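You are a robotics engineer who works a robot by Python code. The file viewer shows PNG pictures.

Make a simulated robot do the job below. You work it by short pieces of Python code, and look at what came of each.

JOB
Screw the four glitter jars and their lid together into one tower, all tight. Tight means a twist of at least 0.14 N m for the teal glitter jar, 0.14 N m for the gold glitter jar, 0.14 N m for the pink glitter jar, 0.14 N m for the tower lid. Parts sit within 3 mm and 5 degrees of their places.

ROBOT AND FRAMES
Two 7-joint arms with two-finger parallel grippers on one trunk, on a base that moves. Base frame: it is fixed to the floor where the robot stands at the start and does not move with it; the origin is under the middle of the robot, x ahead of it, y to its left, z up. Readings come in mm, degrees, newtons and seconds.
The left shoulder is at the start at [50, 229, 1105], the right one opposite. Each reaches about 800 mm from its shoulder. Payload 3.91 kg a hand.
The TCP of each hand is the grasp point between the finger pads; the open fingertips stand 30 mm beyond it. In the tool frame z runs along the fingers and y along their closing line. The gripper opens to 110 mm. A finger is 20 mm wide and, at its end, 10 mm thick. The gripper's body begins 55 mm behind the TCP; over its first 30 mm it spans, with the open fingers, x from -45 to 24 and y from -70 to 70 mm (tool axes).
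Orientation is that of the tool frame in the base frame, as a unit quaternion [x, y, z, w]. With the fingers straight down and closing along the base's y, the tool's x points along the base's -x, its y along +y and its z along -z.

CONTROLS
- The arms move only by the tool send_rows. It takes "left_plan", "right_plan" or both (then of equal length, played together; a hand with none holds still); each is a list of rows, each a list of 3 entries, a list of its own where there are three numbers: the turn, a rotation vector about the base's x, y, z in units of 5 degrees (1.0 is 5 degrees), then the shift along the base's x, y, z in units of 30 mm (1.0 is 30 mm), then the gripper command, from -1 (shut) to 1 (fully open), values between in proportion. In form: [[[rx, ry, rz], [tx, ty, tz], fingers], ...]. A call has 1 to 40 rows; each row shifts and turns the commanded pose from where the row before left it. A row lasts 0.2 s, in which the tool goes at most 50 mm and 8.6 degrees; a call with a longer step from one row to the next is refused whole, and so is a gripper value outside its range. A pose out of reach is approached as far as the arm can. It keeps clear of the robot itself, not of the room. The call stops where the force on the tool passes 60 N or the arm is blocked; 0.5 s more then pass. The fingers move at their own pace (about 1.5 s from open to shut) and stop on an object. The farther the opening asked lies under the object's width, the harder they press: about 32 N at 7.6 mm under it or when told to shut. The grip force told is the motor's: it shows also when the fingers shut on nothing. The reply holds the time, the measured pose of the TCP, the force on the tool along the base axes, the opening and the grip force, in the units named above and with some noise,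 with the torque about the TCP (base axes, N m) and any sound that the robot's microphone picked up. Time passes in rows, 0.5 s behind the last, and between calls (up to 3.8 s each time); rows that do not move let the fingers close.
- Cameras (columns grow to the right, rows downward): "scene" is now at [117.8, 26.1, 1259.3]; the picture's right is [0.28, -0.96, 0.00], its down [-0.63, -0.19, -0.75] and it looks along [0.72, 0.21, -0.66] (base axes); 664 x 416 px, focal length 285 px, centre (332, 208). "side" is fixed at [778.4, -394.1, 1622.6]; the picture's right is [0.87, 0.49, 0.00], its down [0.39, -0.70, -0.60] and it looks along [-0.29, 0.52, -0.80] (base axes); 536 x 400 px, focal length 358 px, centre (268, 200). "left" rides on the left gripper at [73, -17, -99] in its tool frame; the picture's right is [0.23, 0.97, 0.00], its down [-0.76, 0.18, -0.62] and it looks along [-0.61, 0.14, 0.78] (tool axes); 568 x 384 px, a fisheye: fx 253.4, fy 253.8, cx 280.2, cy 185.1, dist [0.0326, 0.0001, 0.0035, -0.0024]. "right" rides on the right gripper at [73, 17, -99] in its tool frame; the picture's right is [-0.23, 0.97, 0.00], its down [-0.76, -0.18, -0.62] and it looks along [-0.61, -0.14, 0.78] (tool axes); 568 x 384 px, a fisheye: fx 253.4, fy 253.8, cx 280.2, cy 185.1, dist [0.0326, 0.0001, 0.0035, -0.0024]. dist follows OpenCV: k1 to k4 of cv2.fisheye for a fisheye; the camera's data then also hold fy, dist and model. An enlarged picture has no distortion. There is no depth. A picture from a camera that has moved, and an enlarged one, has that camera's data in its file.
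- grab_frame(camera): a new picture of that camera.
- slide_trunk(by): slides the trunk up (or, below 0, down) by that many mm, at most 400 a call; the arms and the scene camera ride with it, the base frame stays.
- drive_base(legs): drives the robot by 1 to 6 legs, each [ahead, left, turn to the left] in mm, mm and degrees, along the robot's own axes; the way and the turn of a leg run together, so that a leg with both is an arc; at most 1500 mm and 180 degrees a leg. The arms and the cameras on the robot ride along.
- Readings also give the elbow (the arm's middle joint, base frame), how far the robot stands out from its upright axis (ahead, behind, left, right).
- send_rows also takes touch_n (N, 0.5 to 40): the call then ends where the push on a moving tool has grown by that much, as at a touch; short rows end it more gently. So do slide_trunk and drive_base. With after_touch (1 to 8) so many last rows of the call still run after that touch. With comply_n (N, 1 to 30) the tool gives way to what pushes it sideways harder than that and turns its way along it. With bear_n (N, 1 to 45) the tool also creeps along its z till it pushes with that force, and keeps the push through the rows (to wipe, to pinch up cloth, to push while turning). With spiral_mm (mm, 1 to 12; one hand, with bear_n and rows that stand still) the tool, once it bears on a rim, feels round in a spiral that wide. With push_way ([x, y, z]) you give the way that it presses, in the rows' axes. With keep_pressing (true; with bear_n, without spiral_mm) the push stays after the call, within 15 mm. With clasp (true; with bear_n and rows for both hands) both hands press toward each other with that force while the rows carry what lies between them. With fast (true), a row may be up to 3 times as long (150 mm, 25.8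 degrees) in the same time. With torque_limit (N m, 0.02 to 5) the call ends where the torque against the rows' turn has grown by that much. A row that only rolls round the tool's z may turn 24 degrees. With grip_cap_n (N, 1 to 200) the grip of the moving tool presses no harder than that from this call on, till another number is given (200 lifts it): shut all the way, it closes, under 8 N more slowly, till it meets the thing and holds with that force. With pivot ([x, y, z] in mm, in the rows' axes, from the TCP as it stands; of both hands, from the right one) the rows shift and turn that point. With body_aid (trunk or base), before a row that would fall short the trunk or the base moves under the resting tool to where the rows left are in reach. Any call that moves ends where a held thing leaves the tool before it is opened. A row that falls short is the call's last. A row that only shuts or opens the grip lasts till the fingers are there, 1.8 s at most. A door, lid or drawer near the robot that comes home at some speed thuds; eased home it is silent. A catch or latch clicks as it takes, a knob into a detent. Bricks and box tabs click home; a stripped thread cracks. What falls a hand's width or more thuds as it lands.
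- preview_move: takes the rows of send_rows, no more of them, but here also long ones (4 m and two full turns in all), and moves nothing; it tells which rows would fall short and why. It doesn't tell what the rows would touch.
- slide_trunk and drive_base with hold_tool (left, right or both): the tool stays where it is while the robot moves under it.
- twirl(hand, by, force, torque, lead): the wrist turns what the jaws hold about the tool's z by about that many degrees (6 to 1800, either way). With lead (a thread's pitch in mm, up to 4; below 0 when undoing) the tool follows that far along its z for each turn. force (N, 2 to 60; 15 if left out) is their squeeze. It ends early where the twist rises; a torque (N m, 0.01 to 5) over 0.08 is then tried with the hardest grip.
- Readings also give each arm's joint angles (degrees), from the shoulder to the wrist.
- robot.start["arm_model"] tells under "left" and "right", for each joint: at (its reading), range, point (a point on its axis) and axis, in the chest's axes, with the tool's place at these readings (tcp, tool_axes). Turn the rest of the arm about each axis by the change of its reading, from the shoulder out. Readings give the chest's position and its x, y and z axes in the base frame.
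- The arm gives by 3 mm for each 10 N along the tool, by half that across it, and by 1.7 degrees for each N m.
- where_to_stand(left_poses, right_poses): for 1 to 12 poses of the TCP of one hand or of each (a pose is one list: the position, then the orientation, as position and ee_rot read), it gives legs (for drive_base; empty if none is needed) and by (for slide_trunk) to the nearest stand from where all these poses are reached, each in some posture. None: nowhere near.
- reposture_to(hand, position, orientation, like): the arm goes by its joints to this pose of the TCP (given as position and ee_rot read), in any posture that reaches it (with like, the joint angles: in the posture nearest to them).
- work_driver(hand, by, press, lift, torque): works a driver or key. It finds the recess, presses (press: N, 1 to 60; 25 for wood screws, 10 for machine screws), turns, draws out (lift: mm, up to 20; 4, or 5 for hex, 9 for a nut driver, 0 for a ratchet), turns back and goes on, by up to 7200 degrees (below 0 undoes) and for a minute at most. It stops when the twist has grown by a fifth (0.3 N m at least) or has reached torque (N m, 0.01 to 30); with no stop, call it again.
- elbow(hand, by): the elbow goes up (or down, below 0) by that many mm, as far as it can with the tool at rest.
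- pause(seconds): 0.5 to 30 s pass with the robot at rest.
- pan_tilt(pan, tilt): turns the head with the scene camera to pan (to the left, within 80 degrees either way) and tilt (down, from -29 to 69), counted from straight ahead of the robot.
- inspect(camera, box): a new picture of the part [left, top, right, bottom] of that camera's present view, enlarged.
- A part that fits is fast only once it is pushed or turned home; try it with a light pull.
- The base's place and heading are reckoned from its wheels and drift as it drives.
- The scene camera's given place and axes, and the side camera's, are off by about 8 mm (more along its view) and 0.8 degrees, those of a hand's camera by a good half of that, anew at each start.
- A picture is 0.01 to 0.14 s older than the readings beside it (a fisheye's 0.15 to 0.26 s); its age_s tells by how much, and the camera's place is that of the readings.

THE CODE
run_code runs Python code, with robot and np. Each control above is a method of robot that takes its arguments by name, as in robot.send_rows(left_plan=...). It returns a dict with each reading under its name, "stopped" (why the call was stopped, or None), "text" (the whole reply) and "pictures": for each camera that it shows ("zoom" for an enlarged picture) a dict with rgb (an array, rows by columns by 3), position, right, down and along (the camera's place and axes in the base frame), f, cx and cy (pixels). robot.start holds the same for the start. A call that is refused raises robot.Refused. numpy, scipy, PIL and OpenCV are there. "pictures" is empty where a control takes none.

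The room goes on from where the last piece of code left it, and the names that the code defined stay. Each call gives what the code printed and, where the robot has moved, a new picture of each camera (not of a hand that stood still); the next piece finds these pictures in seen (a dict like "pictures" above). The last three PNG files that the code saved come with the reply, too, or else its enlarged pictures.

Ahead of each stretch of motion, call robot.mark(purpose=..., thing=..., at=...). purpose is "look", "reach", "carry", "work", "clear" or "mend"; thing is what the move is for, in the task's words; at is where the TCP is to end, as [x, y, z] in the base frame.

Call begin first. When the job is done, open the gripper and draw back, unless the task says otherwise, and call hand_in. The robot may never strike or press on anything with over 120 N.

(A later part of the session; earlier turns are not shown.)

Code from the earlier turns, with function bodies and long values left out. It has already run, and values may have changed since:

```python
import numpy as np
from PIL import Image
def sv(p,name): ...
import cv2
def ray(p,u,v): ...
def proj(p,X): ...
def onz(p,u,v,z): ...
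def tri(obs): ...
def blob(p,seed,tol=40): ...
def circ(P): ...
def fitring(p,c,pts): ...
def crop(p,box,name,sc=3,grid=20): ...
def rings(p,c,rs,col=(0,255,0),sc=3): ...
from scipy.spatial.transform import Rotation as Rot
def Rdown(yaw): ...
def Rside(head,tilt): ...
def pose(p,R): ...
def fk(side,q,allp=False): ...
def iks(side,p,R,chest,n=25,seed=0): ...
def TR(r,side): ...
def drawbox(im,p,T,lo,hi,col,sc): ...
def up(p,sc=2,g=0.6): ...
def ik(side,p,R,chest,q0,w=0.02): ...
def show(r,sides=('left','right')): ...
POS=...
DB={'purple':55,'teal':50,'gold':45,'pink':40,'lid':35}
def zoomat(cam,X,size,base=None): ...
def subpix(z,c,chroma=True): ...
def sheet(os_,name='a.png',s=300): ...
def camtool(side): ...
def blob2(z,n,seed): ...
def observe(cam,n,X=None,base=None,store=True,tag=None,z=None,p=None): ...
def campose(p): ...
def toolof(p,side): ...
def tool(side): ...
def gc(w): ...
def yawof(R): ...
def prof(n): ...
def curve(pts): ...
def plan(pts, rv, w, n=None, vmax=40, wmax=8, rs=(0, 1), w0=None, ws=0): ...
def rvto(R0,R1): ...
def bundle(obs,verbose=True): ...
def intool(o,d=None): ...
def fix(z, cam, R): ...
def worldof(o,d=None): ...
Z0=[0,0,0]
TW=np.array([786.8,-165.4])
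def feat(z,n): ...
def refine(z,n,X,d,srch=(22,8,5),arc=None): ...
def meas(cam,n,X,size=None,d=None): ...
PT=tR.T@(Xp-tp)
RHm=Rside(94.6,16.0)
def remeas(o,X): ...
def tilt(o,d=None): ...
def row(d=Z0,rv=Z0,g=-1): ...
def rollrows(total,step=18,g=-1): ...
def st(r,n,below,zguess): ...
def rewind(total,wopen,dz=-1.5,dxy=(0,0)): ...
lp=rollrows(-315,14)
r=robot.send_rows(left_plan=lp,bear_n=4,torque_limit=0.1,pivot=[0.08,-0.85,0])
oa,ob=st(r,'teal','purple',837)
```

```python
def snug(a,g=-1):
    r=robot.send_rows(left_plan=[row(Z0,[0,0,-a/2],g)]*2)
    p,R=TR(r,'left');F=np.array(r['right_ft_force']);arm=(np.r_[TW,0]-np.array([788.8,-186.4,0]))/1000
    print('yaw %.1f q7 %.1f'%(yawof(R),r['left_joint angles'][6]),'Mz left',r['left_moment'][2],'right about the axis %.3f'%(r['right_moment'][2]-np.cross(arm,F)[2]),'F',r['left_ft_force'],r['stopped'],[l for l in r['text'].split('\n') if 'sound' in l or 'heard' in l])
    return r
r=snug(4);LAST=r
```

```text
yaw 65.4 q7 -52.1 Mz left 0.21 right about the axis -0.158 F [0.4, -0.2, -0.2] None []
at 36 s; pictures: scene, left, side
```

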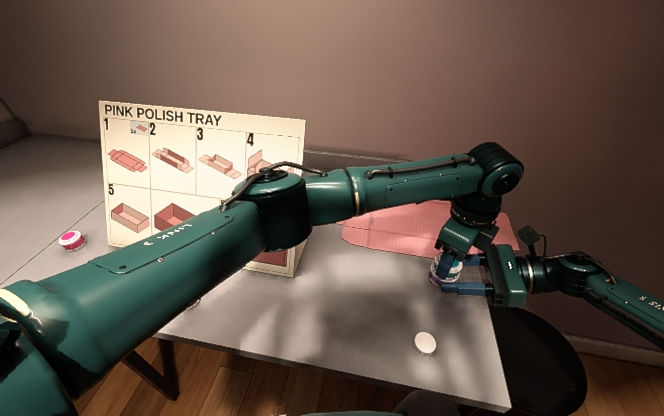

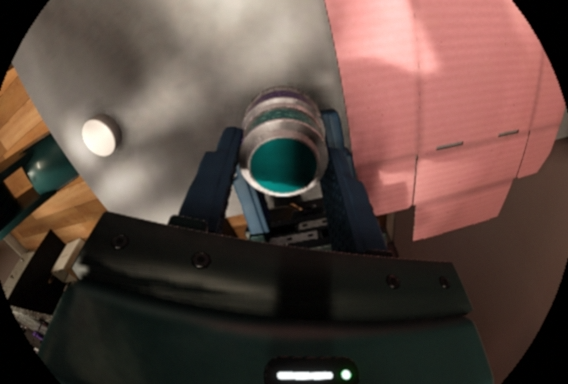

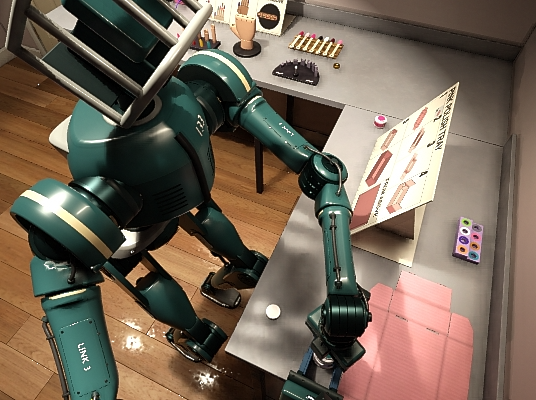

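```python
r=snug(3);LAST=r;print(r['text'])
```

```text
yaw 62.5 q7 -54.8 Mz left 0.22 right about the axis -0.224 F [3.8, -0.2, 0.4] None []
time: 36.2
left_position: [785.8, -165.5, 849.6]
left_ee_rot: [0.855, 0.519, 0.002, 0.002]
left_ft_force: [3.8, -0.2, 0.4]
left_moment: [0.0, -0.02, 0.22]
left_width: 48.0
left_gripper_force: 12.4
left_joint angles: [74.2, -8.4, -77.6, 56.9, 68.5, -93.1, -54.8]
left_elbow: [628.4, 92.9, 1030.1]
right_position: [788.4, -186.5, 800.3]
right_ee_rot: [0.541, 0.587, 0.409, -0.442]
right_ft_force: [-1.6, -0.4, 0.8]
right_moment: [0.0, -0.11, -0.19]
right_width: 52.3
right_gripper_force: 31.8
right_joint angles: [54.9, 39.2, -78.1, 65.8, -28.7, 63.1, -105.5]
right_elbow: [546.3, -482.8, 965.4]
left joints allow a turn about the tool's z of: [110.0, -240.0]
trunk travel left (down, up): [-328.0, 175.0]
robot x, y, heading: [285.2, -76.1, 0.4]
stands out: [565.0, 295.0, 295.0, 475.0]
chest position: [287.4, -74.4, 1108.0]
chest axes: [[1.0, 0.004, 0.0], [-0.004, 1.0, 0.0], [0.0, 0.0, 1.0]]
head pan, tilt: [16.4, 41.0]
at 36 s; pictures: scene, side
```

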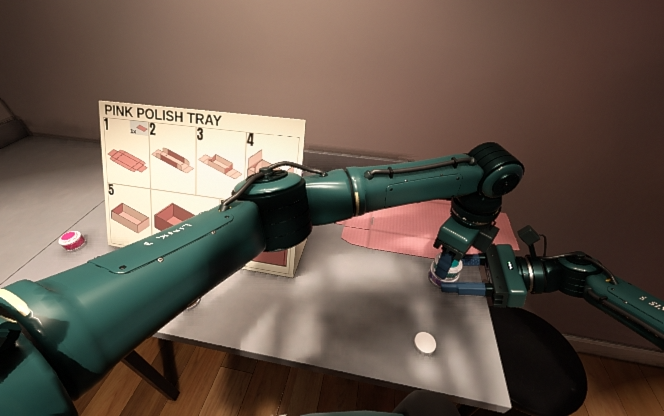

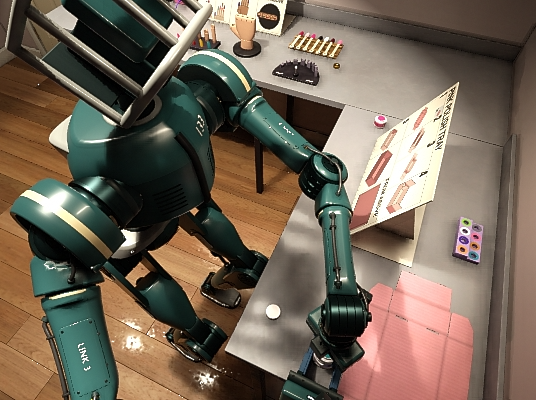

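```python
def unwrap(o,dz0=-9,dz1=-24,rad=None,span=50):
    rad=rad or DB[o['n']]/2-1.5;a=np.radians(np.arange(-span,span,0.25)+yawof(o['tR']));zz=np.arange(dz0,dz1,-0.1)
    P=np.stack([o['X'][0]+rad*np.cos(a)[None]+0*zz[:,None],o['X'][1]+rad*np.sin(a)[None]+0*zz[:,None],o['X'][2]+zz[:,None]+0*a[None]],-1)
    uv=proj(o['zf'],P).astype(np.float32);return cv2.remap((255*(np.asarray(o['z']['rgb'])/255.)**0.6).astype('uint8'),uv[...,0],uv[...,1],cv2.INTER_LINEAR)
ob2=meas('left','teal',np.r_[TW,837.5])
u1,u2=unwrap(ob),unwrap(ob2)
g1=u1[...,1].astype(np.float32);g2=u2[...,1].astype(np.float32);g1-=cv2.GaussianBlur(g1,(0,0),10);g2-=cv2.GaussianBlur(g2,(0,0),10)
m=cv2.matchTemplate(g2,g1[15:-15,80:-80],cv2.TM_CCOEFF_NORMED);k=np.unravel_index(m.argmax(),m.shape);print('slip deg',(k[1]-80)*.25,k[0]-15,m.max())
Image.fromarray(cv2.resize(np.vstack([u1,u2]),None,fx=2,fy=2)).save('a.png')
p_,zr=zoomat('right',np.r_[TW,812],80);Image.fromarray(up(zr,2,0.55)).save('b.png')
```

```text
left teal world [ 787.33 -166.49  838.02] tool [ 0.91  0.18 12.47] n 90 sd 0.04
slip deg -0.25 0 0.9874919
at 36 s; pictures: a.png, b.png
```

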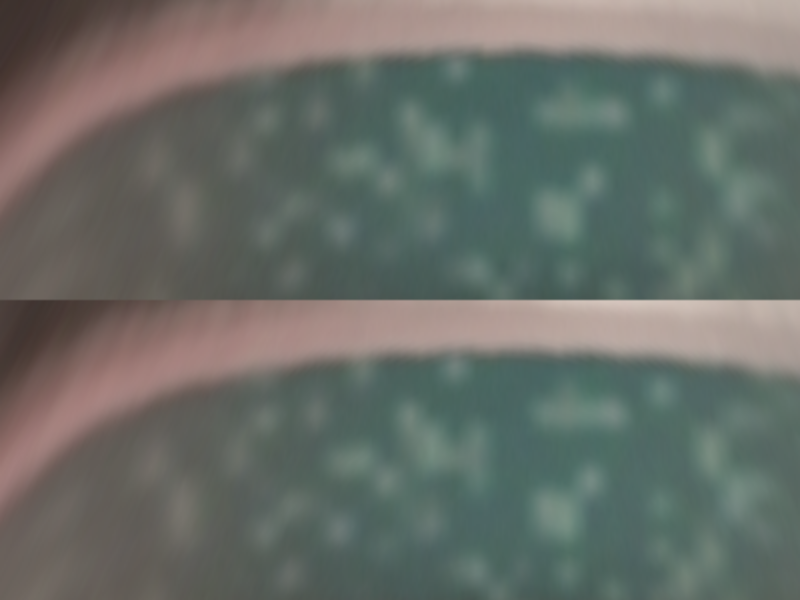

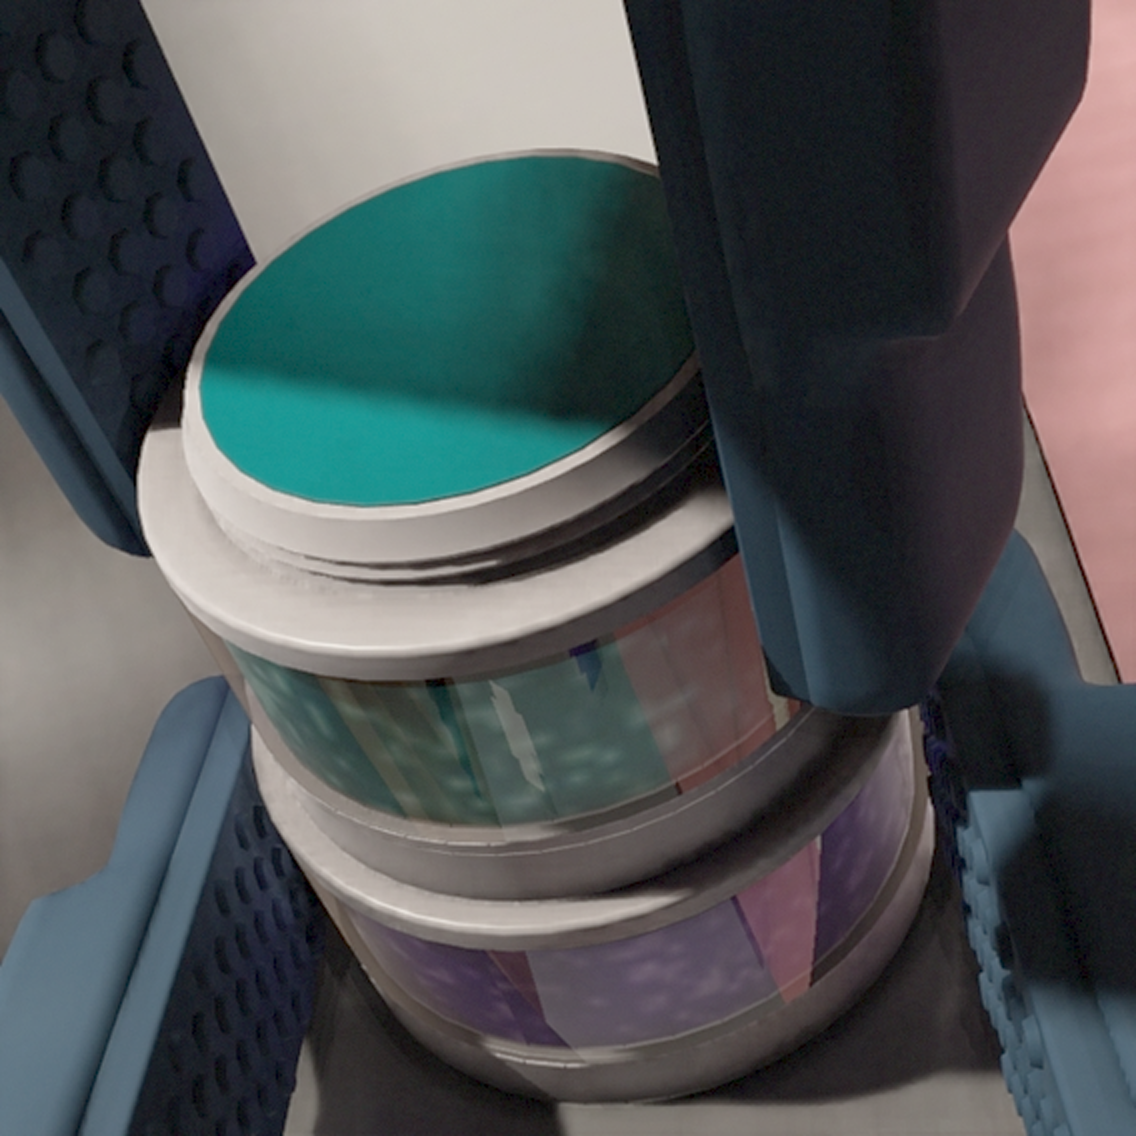

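```python
pl=np.array([786,-165.5,849.6]);G=POS['gold'].copy()
hov=np.r_[G[:2],858]
lp=[row(g=gc(64))]+plan([pl,pl+[-4,5,36],(700,-20,905),(620,190,895),hov+[0,-6,14],hov],[0,0,117.5],64,rs=(0.05,0.97),vmax=42)
print(len(lp),robot.preview_move(left_plan=lp)['text'])
robot.mark(purpose='reach',thing='gold glitter jar',at=hov.round().tolist())
r=robot.send_rows(left_plan=lp);show(r);LAST=r
og=meas('left','gold',G);tilt(og)
```

```text
20 every row is in reach
t 40.8 stopped None
left [598.  286.1 859.5] yawx 179.8 z [ 0.002  0.008 -1.   ] F [-0.1, -0.3, -0.4] M [-0.03, 0.0, -0.01] w 63.8 g 0.1 q [55.9, 88.3, -68.6, 129.0, 81.0, -80.9, 40.7]
right [ 788.6 -186.5  800.3] yawx 94.7 z [-0.081  0.958 -0.276] F [0.1, -0.4, -0.1] M [-0.01, -0.05, 0.0] w 52.3 g 31.7 q [54.9, 38.8, -78.2, 65.1, -28.7, 63.7, -105.7]
left gold world [597.37 288.36 807.65] tool [ 0.8  -0.23 52.88] n 90 sd 0.02
  with tilt [5.9736e+02 2.8836e+02 8.0768e+02 3.0000e-02 5.0000e-02] sd 0.022 tool [ 0.81 -0.23 52.85]
at 41 s; pictures: scene, left, side, 146_zoom.png
```

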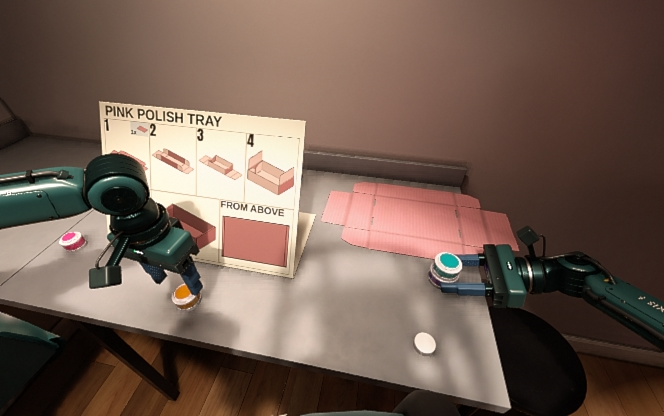

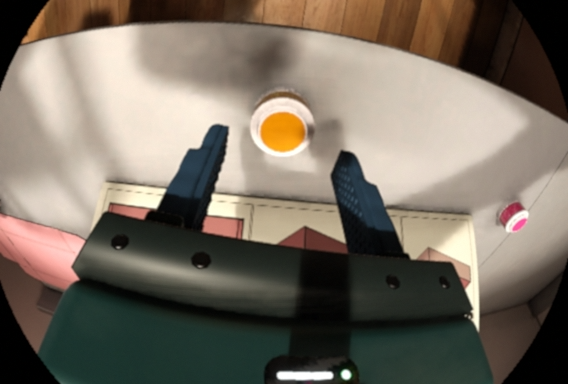

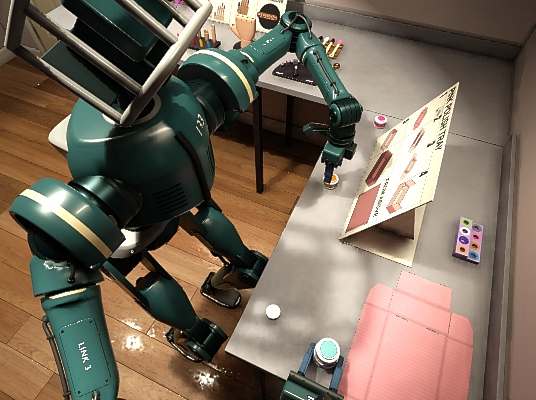

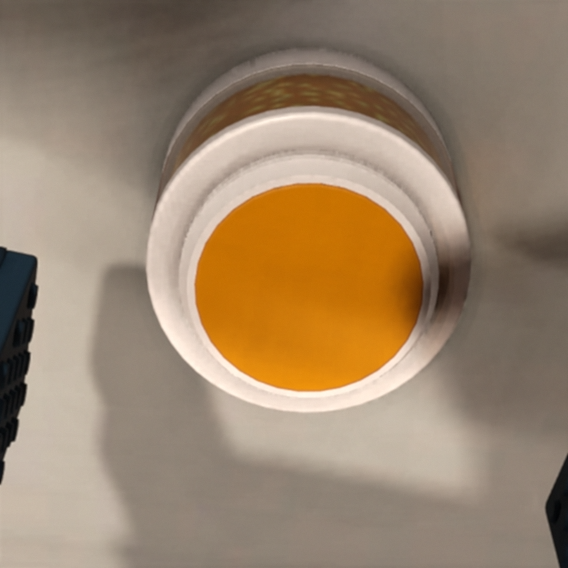

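```python
o=observe('left','gold',X=(597.5,287,810),tag='h',store=False);print(intool(o).round(2),worldof(o).round(1))
op=observe('left','pink',X=POS['pink'],tag='h',store=False);print(intool(op).round(2),worldof(op).round(1))
im=rings(og['zf'],og['X'],[(-6,44),(-31,44),(0,32)],sc=2);Image.fromarray(im).save('a.png')
print(r['chest position'],r['chest axes'],fk('left',r['left_joint angles'])[0]@np.array(r['chest axes'])+r['chest position'])
print(og['tp'])
```

```text
left gold at z 810.0 [596.8 288.3] d 29.53 sd 0.03 72 cam [524.1 269.4 957.6]
[ 1.08 -0.32 52.24] [597.1 288.3 808.3]
left pink at z 810.8 [635.6 607.4] d 24.90 sd 0.09 72 cam [524.1 269.4 957.6]
[-36.5  321.24  54.7 ] [636.6 609.6 807.6]
[286.6, -73.7, 1109.8] [[1.0, 0.004, 0.0], [-0.004, 1.0, 0.0], [0.0, 0.0, 1.0]] [597.76590989 286.67601715 859.1501516 ]
[598.14798379 288.29375183 860.53088937]
at 41 s; pictures: a.png
```

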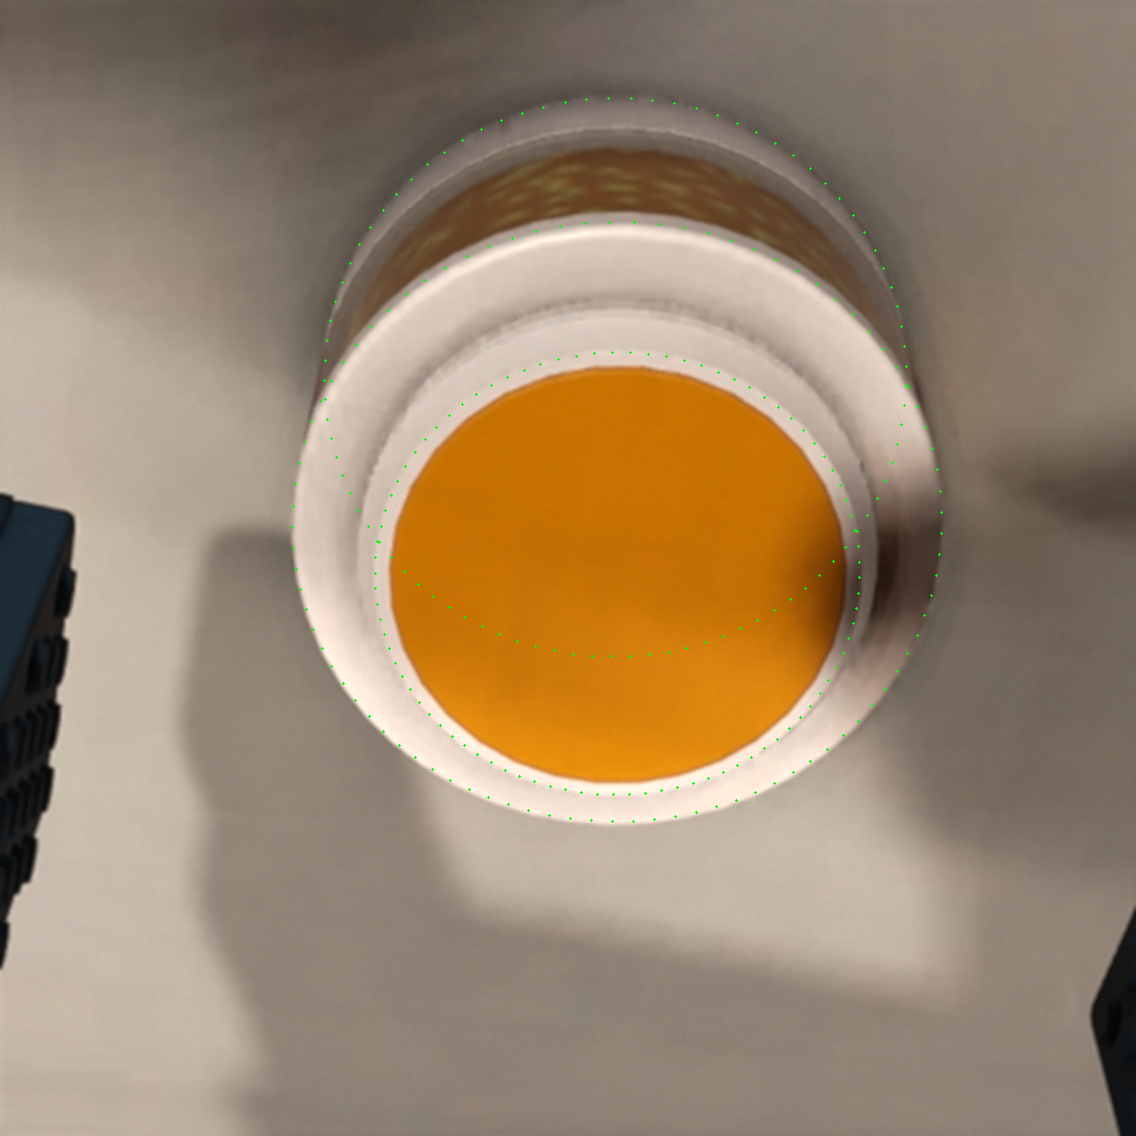

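```python
def grasp_rows(o,r,ztop,wopen,tv=None):
    Rm=TR(r,'left')[1];zt=(o['tR'][:,2]+Rm[:,2])/2;zt/=np.linalg.norm(zt)
    fixrv=np.degrees(np.cross(zt,[0,0,-1.]));Rn=Rot.from_rotvec(np.cross(o['tR'][:,2],zt)).as_matrix()@o['tR']
    d=Rn@(o['tool'] if tv is None else tv)+[0,0,ztop];print('shift',d.round(2),'level by',fixrv.round(2))
    return plan([np.zeros(3),[d[0],d[1],d[2]*0.5],d],fixrv,wopen,vmax=14)+[row(g=-1)],d
lp,d=grasp_rows(og,r,7,60,np.array([0.9,-0.27,52.4]))
robot.mark(purpose='reach',thing='gold glitter jar',at=(np.array(r['left_position'])+d).round().tolist())
r=robot.send_rows(left_plan=lp,grip_cap_n=18);show(r);LAST=r
og=meas('left','gold',np.array(r['left_position'])-[0,0,7]);tilt(og)
```

```text
shift [ -0.84   0.09 -45.4 ] level by [-0.39  0.07  0.  ]
t 43.4 stopped None
left [596.7 283.8 815. ] yawx 179.8 z [ 0.004 -0.004 -1.   ] F [-0.5, -0.3, 0.5] M [0.02, 0.01, 0.04] w 43.1 g 15.6 q [50.7, 86.0, -72.3, 126.5, 74.7, -74.2, 41.7]
right [ 788.7 -186.5  800.3] yawx 94.7 z [-0.081  0.958 -0.276] F [0.3, -0.5, 0.0] M [0.03, 0.0, 0.01] w 52.3 g 31.7 q [54.9, 38.8, -78.2, 65.1, -28.7, 63.7, -105.7]
left gold world [598.41 286.21 812.55] tool [ 0.5  -0.03  2.15] n 90 sd 0.04
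  with tilt [5.9826e+02 2.8619e+02 8.1276e+02 2.1000e-01 4.1000e-01] sd 0.028 tool [ 0.65 -0.05  1.95]
at 43 s; pictures: scene, left, side, 154_zoom.png
```

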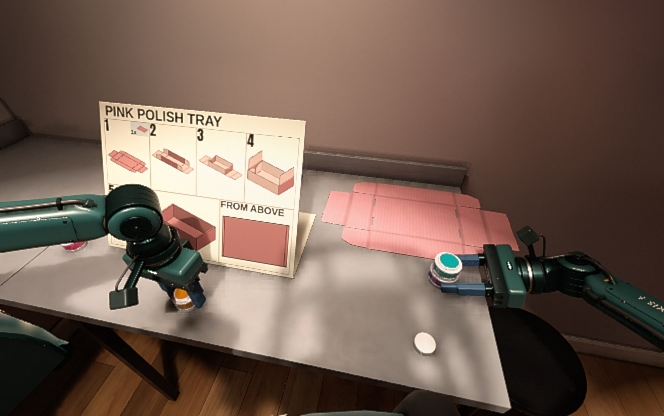

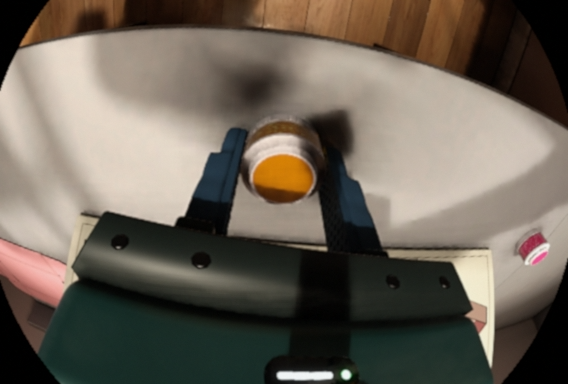

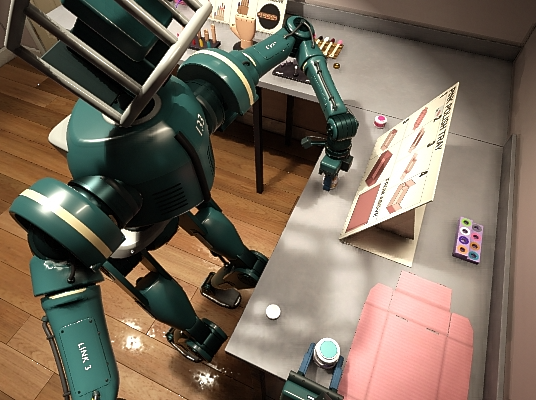

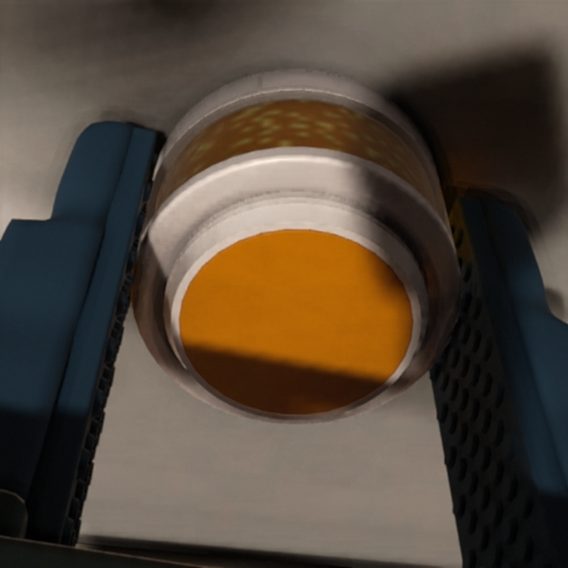

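```python
pl=(np.array(r['left_position'])+og['tp'])/2
hov=np.array([786.6,-164.9,879])
lp=plan([pl,pl+[2,-10,40],(625,170,895),(700,-20,903),hov+[-16,26,14],hov],[0,0,95],-1,rs=(0.05,0.95),vmax=42)+[row()]
print(len(lp),robot.preview_move(left_plan=lp)['text'])
robot.mark(purpose='carry',thing='gold glitter jar',at=hov.round().tolist())
r=robot.send_rows(left_plan=lp);LAST=r
oa,ob=st(r,'gold','teal',876.5)
p_,zr=zoomat('right',np.r_[TW,850],100);Image.fromarray(up(zr,2,0.55)).save('b.png');sheet([oa,ob],s=400)
```

```text
17 every row is in reach
t 47.2 stopped None
left [ 785.9 -165.8  875.2] yawx -85.5 z [ 0.001  0.001 -1.   ] F [0.6, 0.7, -0.6] M [0.01, 0.01, 0.0] w 43.1 g 15.6 q [75.9, -8.5, -74.9, 57.6, 68.8, -96.5, 157.3]
right [ 788.7 -186.5  800.3] yawx 94.7 z [-0.081  0.958 -0.276] F [0.1, -0.3, -0.6] M [0.03, 0.0, 0.01] w 52.3 g 32.4 q [55.1, 38.9, -78.2, 65.3, -28.7, 63.6, -105.5]
["left joints allow a turn about the tool's z of: [330.0, -10.0]"]
left gold world [ 782.12 -166.06  874.36] tool [ 0.67 -0.03  1.9 ] n 90 sd 0.04
  with tilt [ 7.8215e+02 -1.6620e+02  8.7456e+02 -2.5000e-01  2.2000e-01] sd 0.029 tool [ 0.81 -0.05  1.7 ]
right gold world [ 786.28 -166.76  874.37] tool [75.91 -0.91 -0.58] n 90 sd 0.06
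  with tilt [ 7.8634e+02 -1.6698e+02  8.7443e+02 -2.0000e-02  8.0000e-02] sd 0.05 tool [75.91 -0.86 -0.81]
gold minus purple [-0.83 -1.42 62.96]
at 47 s; pictures: scene, left, side, b.png, a.png
```

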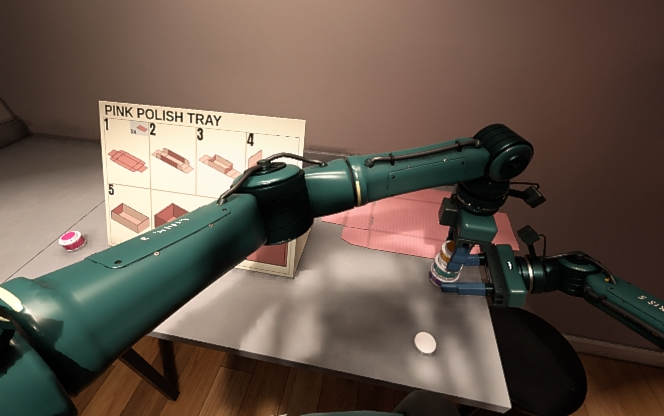

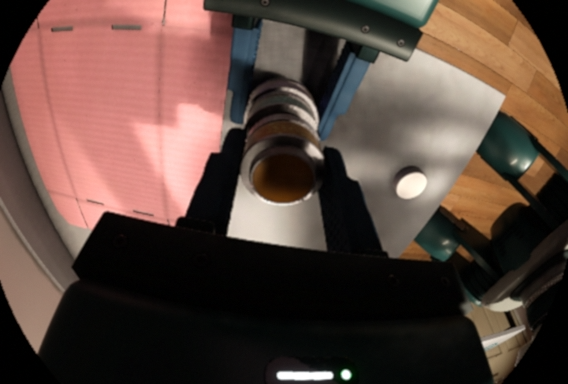

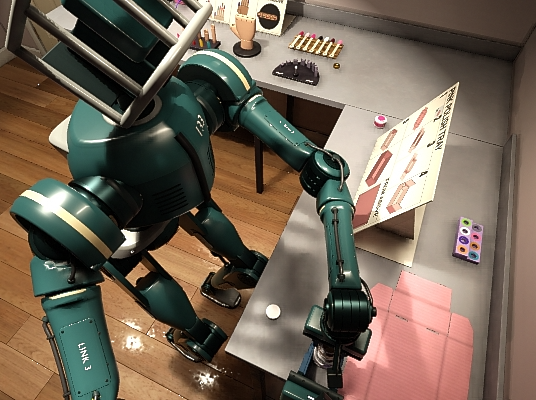

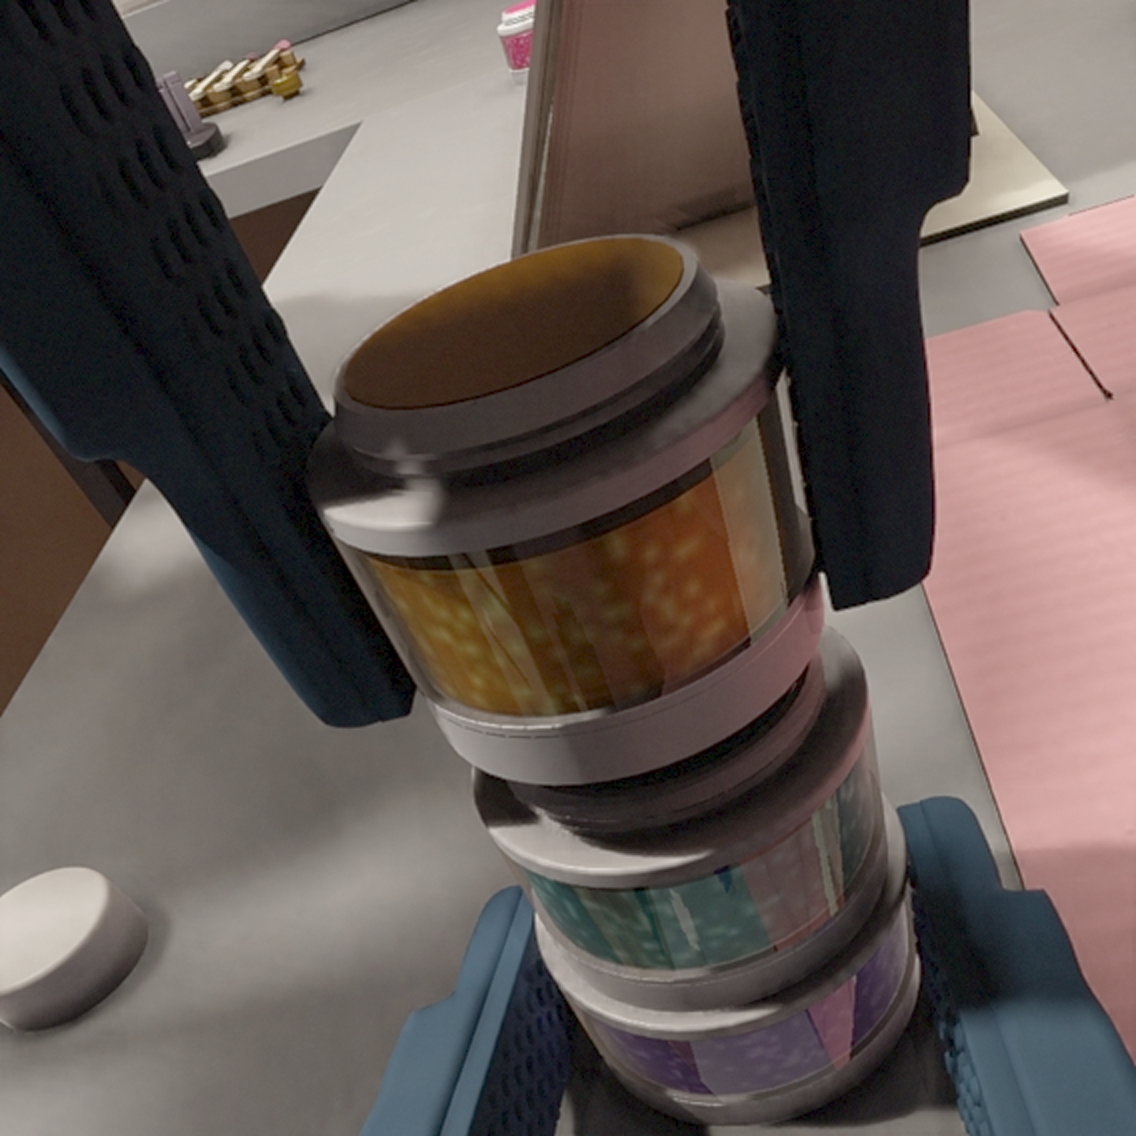

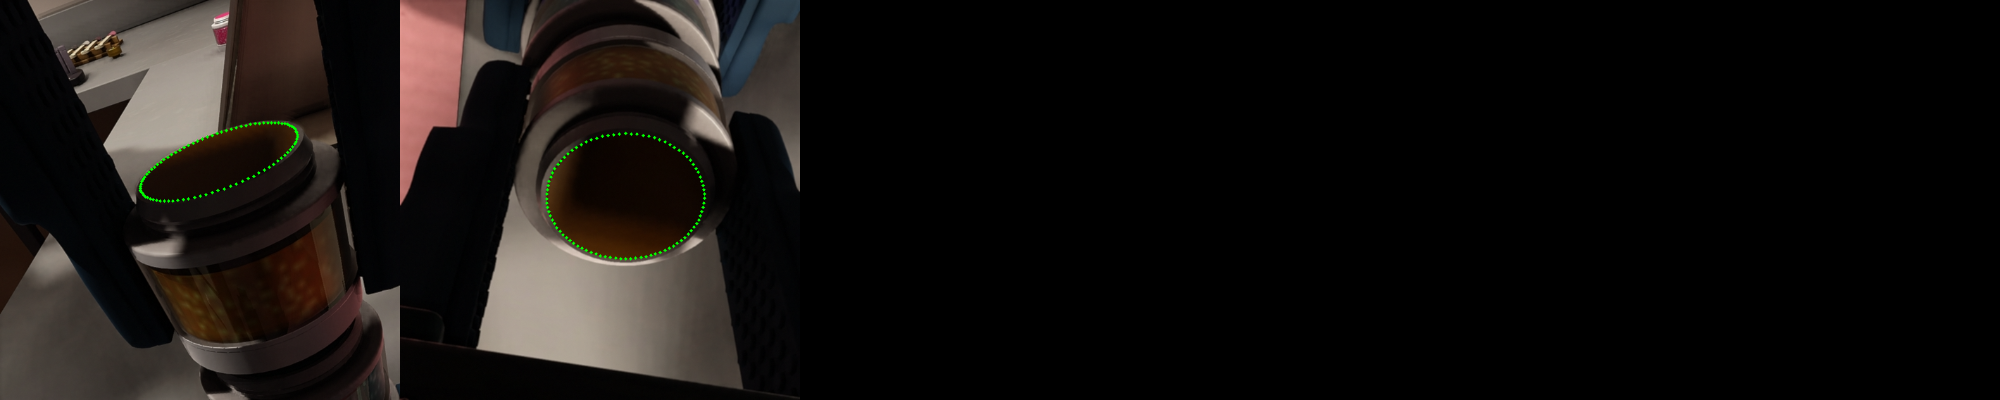

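```python
robot.mark(purpose='carry',thing='gold glitter jar',at=[787,-164,868])
lp=[row([0.65,1.7,-2.5])]+[row([0,0,-2.5])]+[row([0,0,-1.2])]*6
r=robot.send_rows(left_plan=lp,touch_n=4);LAST=r
oa,ob=st(r,'gold','teal',866.5)
p_,zr=zoomat('right',np.r_[TW,845],90);Image.fromarray(up(zr,2,0.55)).save('b.png')
```

```text
t 49.1 stopped stopped in row 7 (left hand): the force on the tool changed by as much as was asked; the commanded pose now lies on the row's line, as far along as the tool got
left [ 785.  -164.   868.6] yawx -85.5 z [ 0.007 -0.001 -1.   ] F [-0.1, -0.4, -0.3] M [-0.02, 0.02, -0.04] w 43.1 g 15.1 q [76.4, -7.7, -76.8, 58.4, 70.3, -95.1, 157.8]
right [ 788.2 -186.   801.8] yawx 94.7 z [-0.083  0.958 -0.275] F [-0.5, 0.0, 0.7] M [0.06, 0.0, 0.0] w 52.3 g 32.0 q [55.2, 39.2, -78.2, 66.0, -28.7, 63.4, -105.2]
["left joints allow a turn about the tool's z of: [330.0, -10.0]", "stopped in row 7 (left hand): the force on the tool changed by as much as was asked; the commanded pose now lies on the row's line, as far along as the tool got"]
left gold world [ 783.03 -165.22  868.32] tool [0.54 0.01 2.17] n 90 sd 0.06
  with tilt [ 7.8313e+02 -1.6556e+02  8.6882e+02 -4.6000e-01  6.3000e-01] sd 0.026 tool [ 0.88 -0.07  1.67]
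right gold world [ 783.2  -163.86  867.33] tool [69.79 -0.34  3.93] n 86 sd 0.14
  with tilt [ 7.8346e+02 -1.6493e+02  8.6770e+02 -3.6000e-01  3.5000e-01] sd 0.038 tool [69.84 -0.18  2.78]
gold minus purple [-0.48  1.26 55.83]
at 49 s; pictures: scene, left, side, b.png
```

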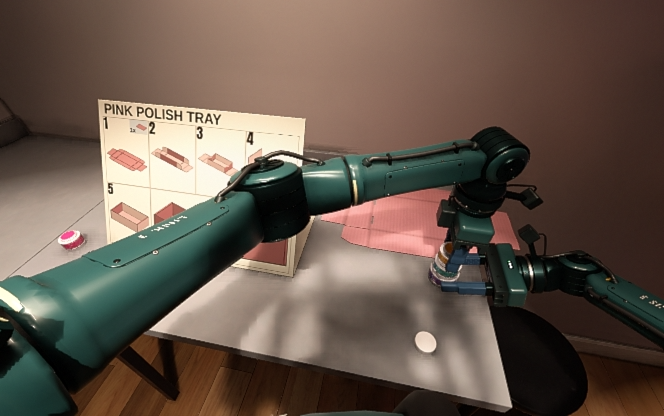

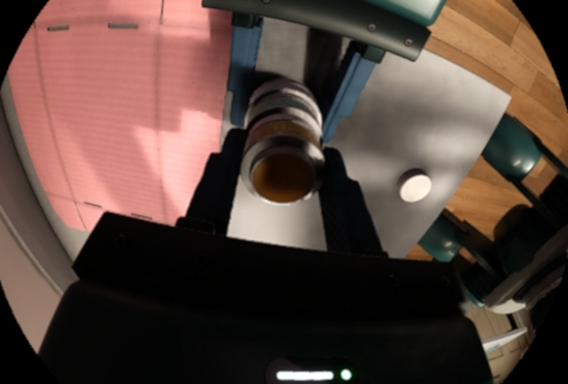

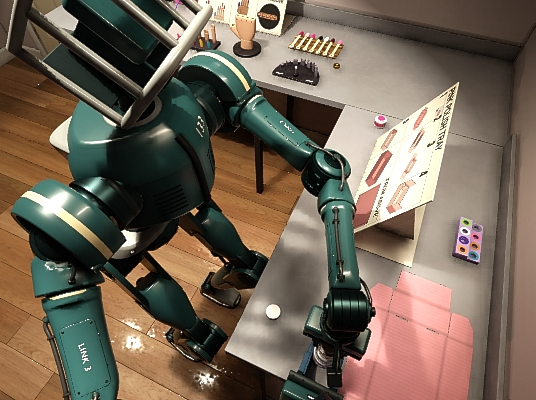

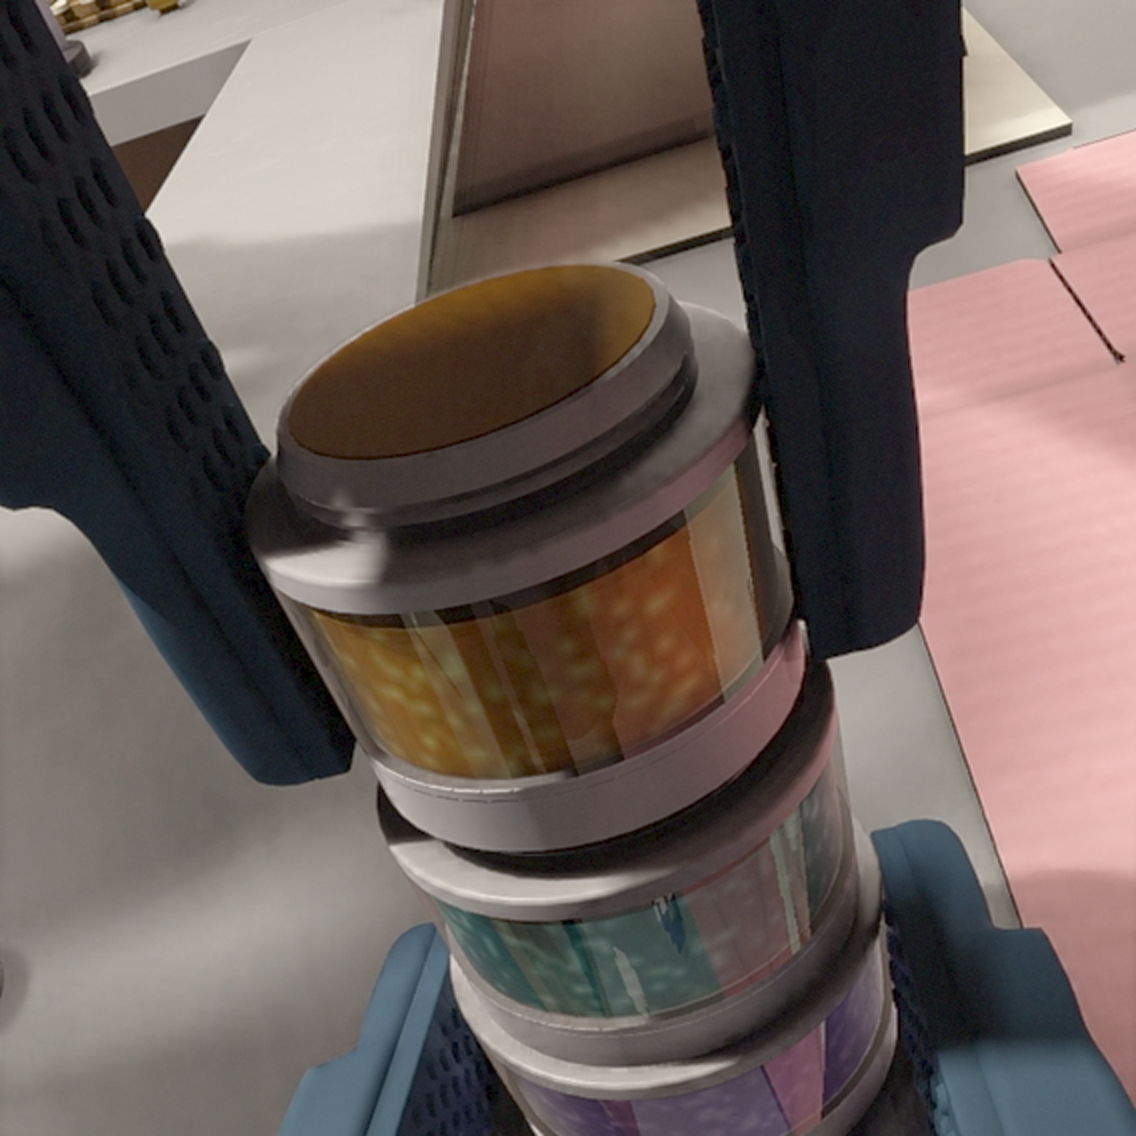

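```python
robot.mark(purpose='work',thing='gold glitter jar',at=[786,-165,865])
r=robot.send_rows(left_plan=rollrows(-320,19),bear_n=5,torque_limit=0.1,pivot=[0.3,-0.65,0]);LAST=r
oa,ob=st(r,'gold','teal',865)
p_,zr=zoomat('right',np.r_[TW,845],90);Image.fromarray(up(zr,2,0.55)).save('b.png')
```

```text
t 53.1 stopped None
left [ 785.1 -163.9  868.5] yawx -45.3 z [ 0.006 -0.007 -1.   ] F [1.9, -1.1, 4.6] M [-0.1, -0.02, 0.02] w 43.1 g 15.9 q [80.6, -6.7, -84.6, 58.8, 78.6, -90.2, -160.5]
right [ 787.9 -185.6  801.8] yawx 94.8 z [-0.085  0.957 -0.276] F [-0.3, 0.2, -0.2] M [0.09, -0.01, 0.01] w 52.3 g 31.6 q [55.2, 39.2, -78.2, 66.1, -28.7, 63.3, -105.2]
["left joints allow a turn about the tool's z of: [10.0, -340.0]"]
left gold world [ 783.68 -166.88  866.43] tool [0.95 0.01 1.77] n 90 sd 0.06
  with tilt [ 7.8392e+02 -1.6700e+02  8.6680e+02 -1.7000e-01  7.1000e-01] sd 0.037 tool [ 1.2  -0.07  1.4 ]
right gold world [ 782.82 -163.28  864.96] tool [67.6  -0.36  4.77] n 85 sd 0.16
  with tilt [ 7.8318e+02 -1.6462e+02  8.6546e+02 -3.5000e-01  4.6000e-01] sd 0.044 tool [67.7  -0.12  3.32]
gold minus purple [-0.52  1.46 53.5 ]
at 53 s; pictures: scene, left, side, b.png
```

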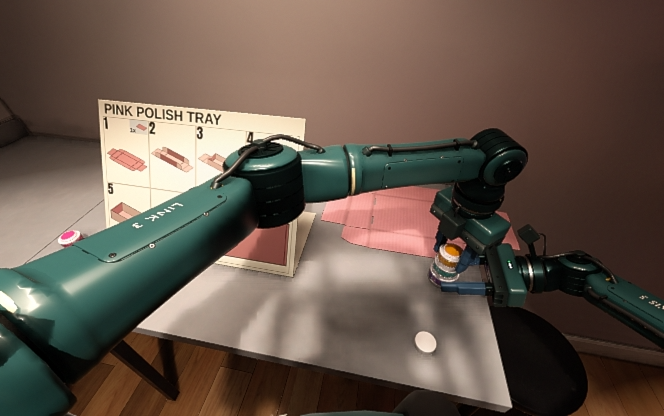

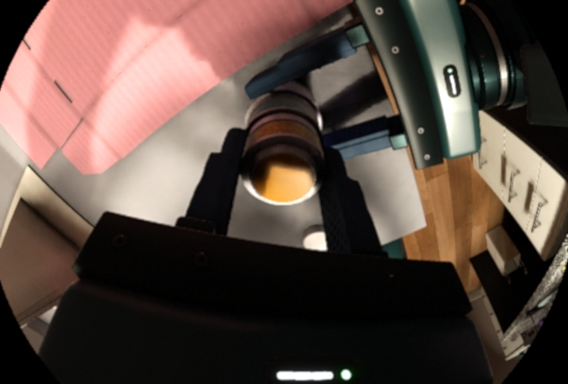

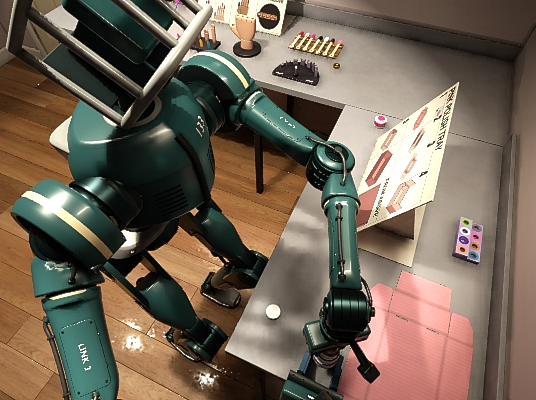

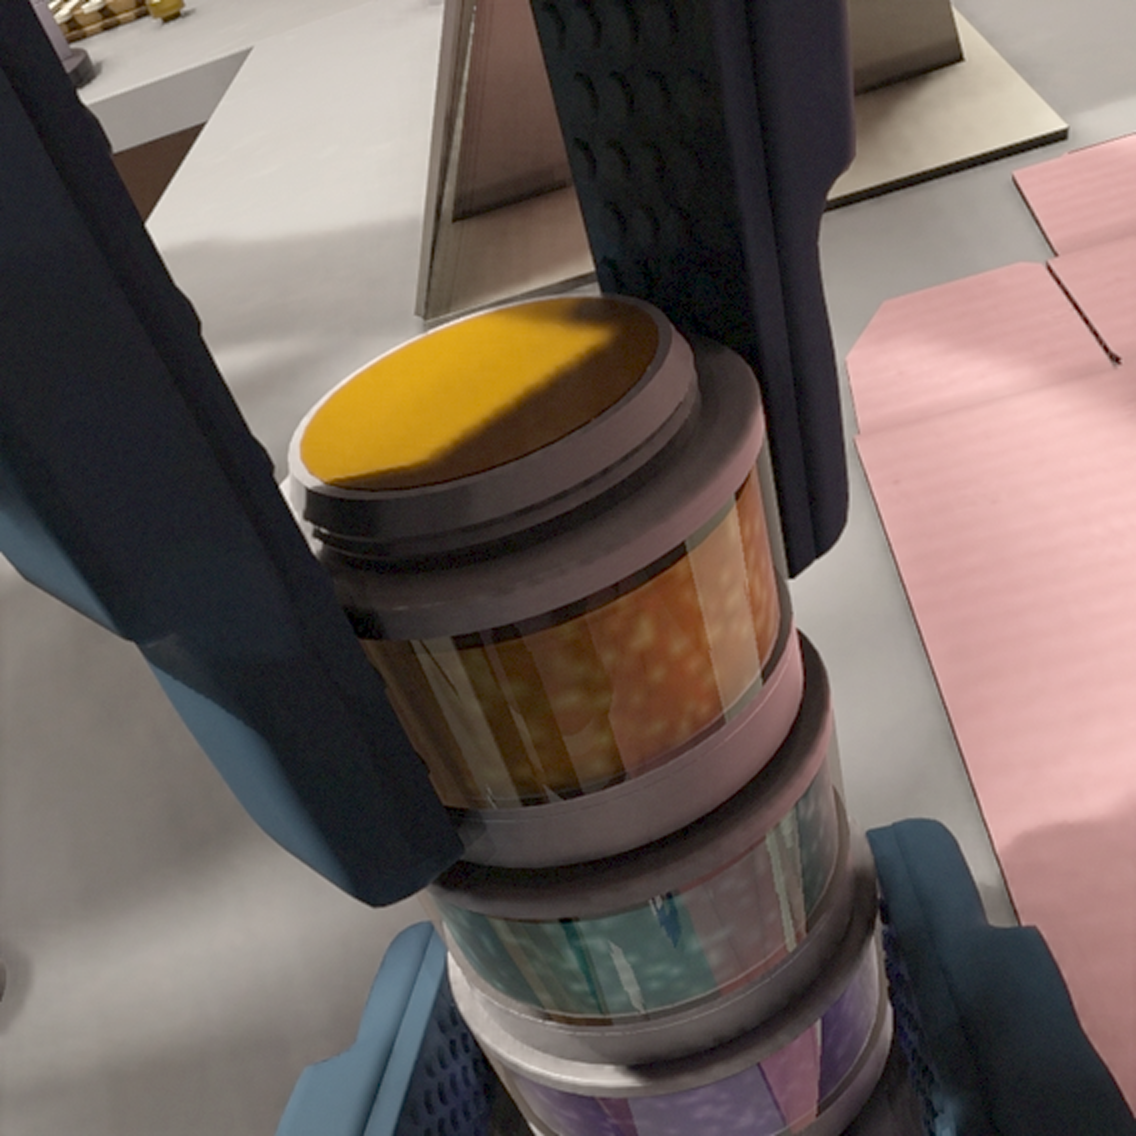

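```python
def rewind(total,wopen,d=(0,0,0)):
    g=gc(wopen);rows=[row(g=g),row(d,[0,0,8],g)];total-=8
    n=int(np.ceil(total/23.5+0.5));v=np.ones(n);v[-1]=0.5;v=v/v.sum()*total
    rows+=[row(Z0,[0,0,a],g) for a in v]
    rows+=[row(g=-1)]
    return rows
r=robot.send_rows(left_plan=rewind(260,54,(0.9,-0.8,4)));LAST=r
oa,ob=st(r,'gold','teal',865.5)
```

```text
t 57.6 stopped None
left [ 784.4 -164.8  868.9] yawx -145.6 z [ 0.  0. -1.] F [0.0, -1.3, -0.2] M [-0.01, 0.03, -0.02] w 43.0 g 19.2 q [70.1, -10.0, -66.0, 57.9, 58.3, -101.0, 94.8]
right [ 788.  -185.7  801.9] yawx 94.7 z [-0.083  0.958 -0.275] F [-0.9, 1.3, 0.7] M [-0.03, -0.01, 0.02] w 52.3 g 31.6 q [55.1, 39.1, -78.2, 65.8, -28.7, 63.4, -105.3]
["left joints allow a turn about the tool's z of: [270.0, -80.0]"]
left gold world [ 783.76 -163.79  865.69] tool [-0.27  0.2   3.63] n 90 sd 0.06
  with tilt [ 7.8362e+02 -1.6392e+02  8.6596e+02 -2.1000e-01  7.0000e-01] sd 0.027 tool [-0.08  0.17  3.37]
right gold world [ 786.07 -170.04  867.55] tool [68.09  2.1  -2.63] n 36 sd 0.15
  with tilt [ 7.8623e+02 -1.7059e+02  8.6776e+02 -5.0000e-02  3.2000e-01] sd 0.133 tool [68.13  2.21 -3.24]
gold minus purple [ 2.5  -5.3  56.01]
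at 58 s; pictures: scene, left, side, 183_zoom.png, 185_zoom.png
```

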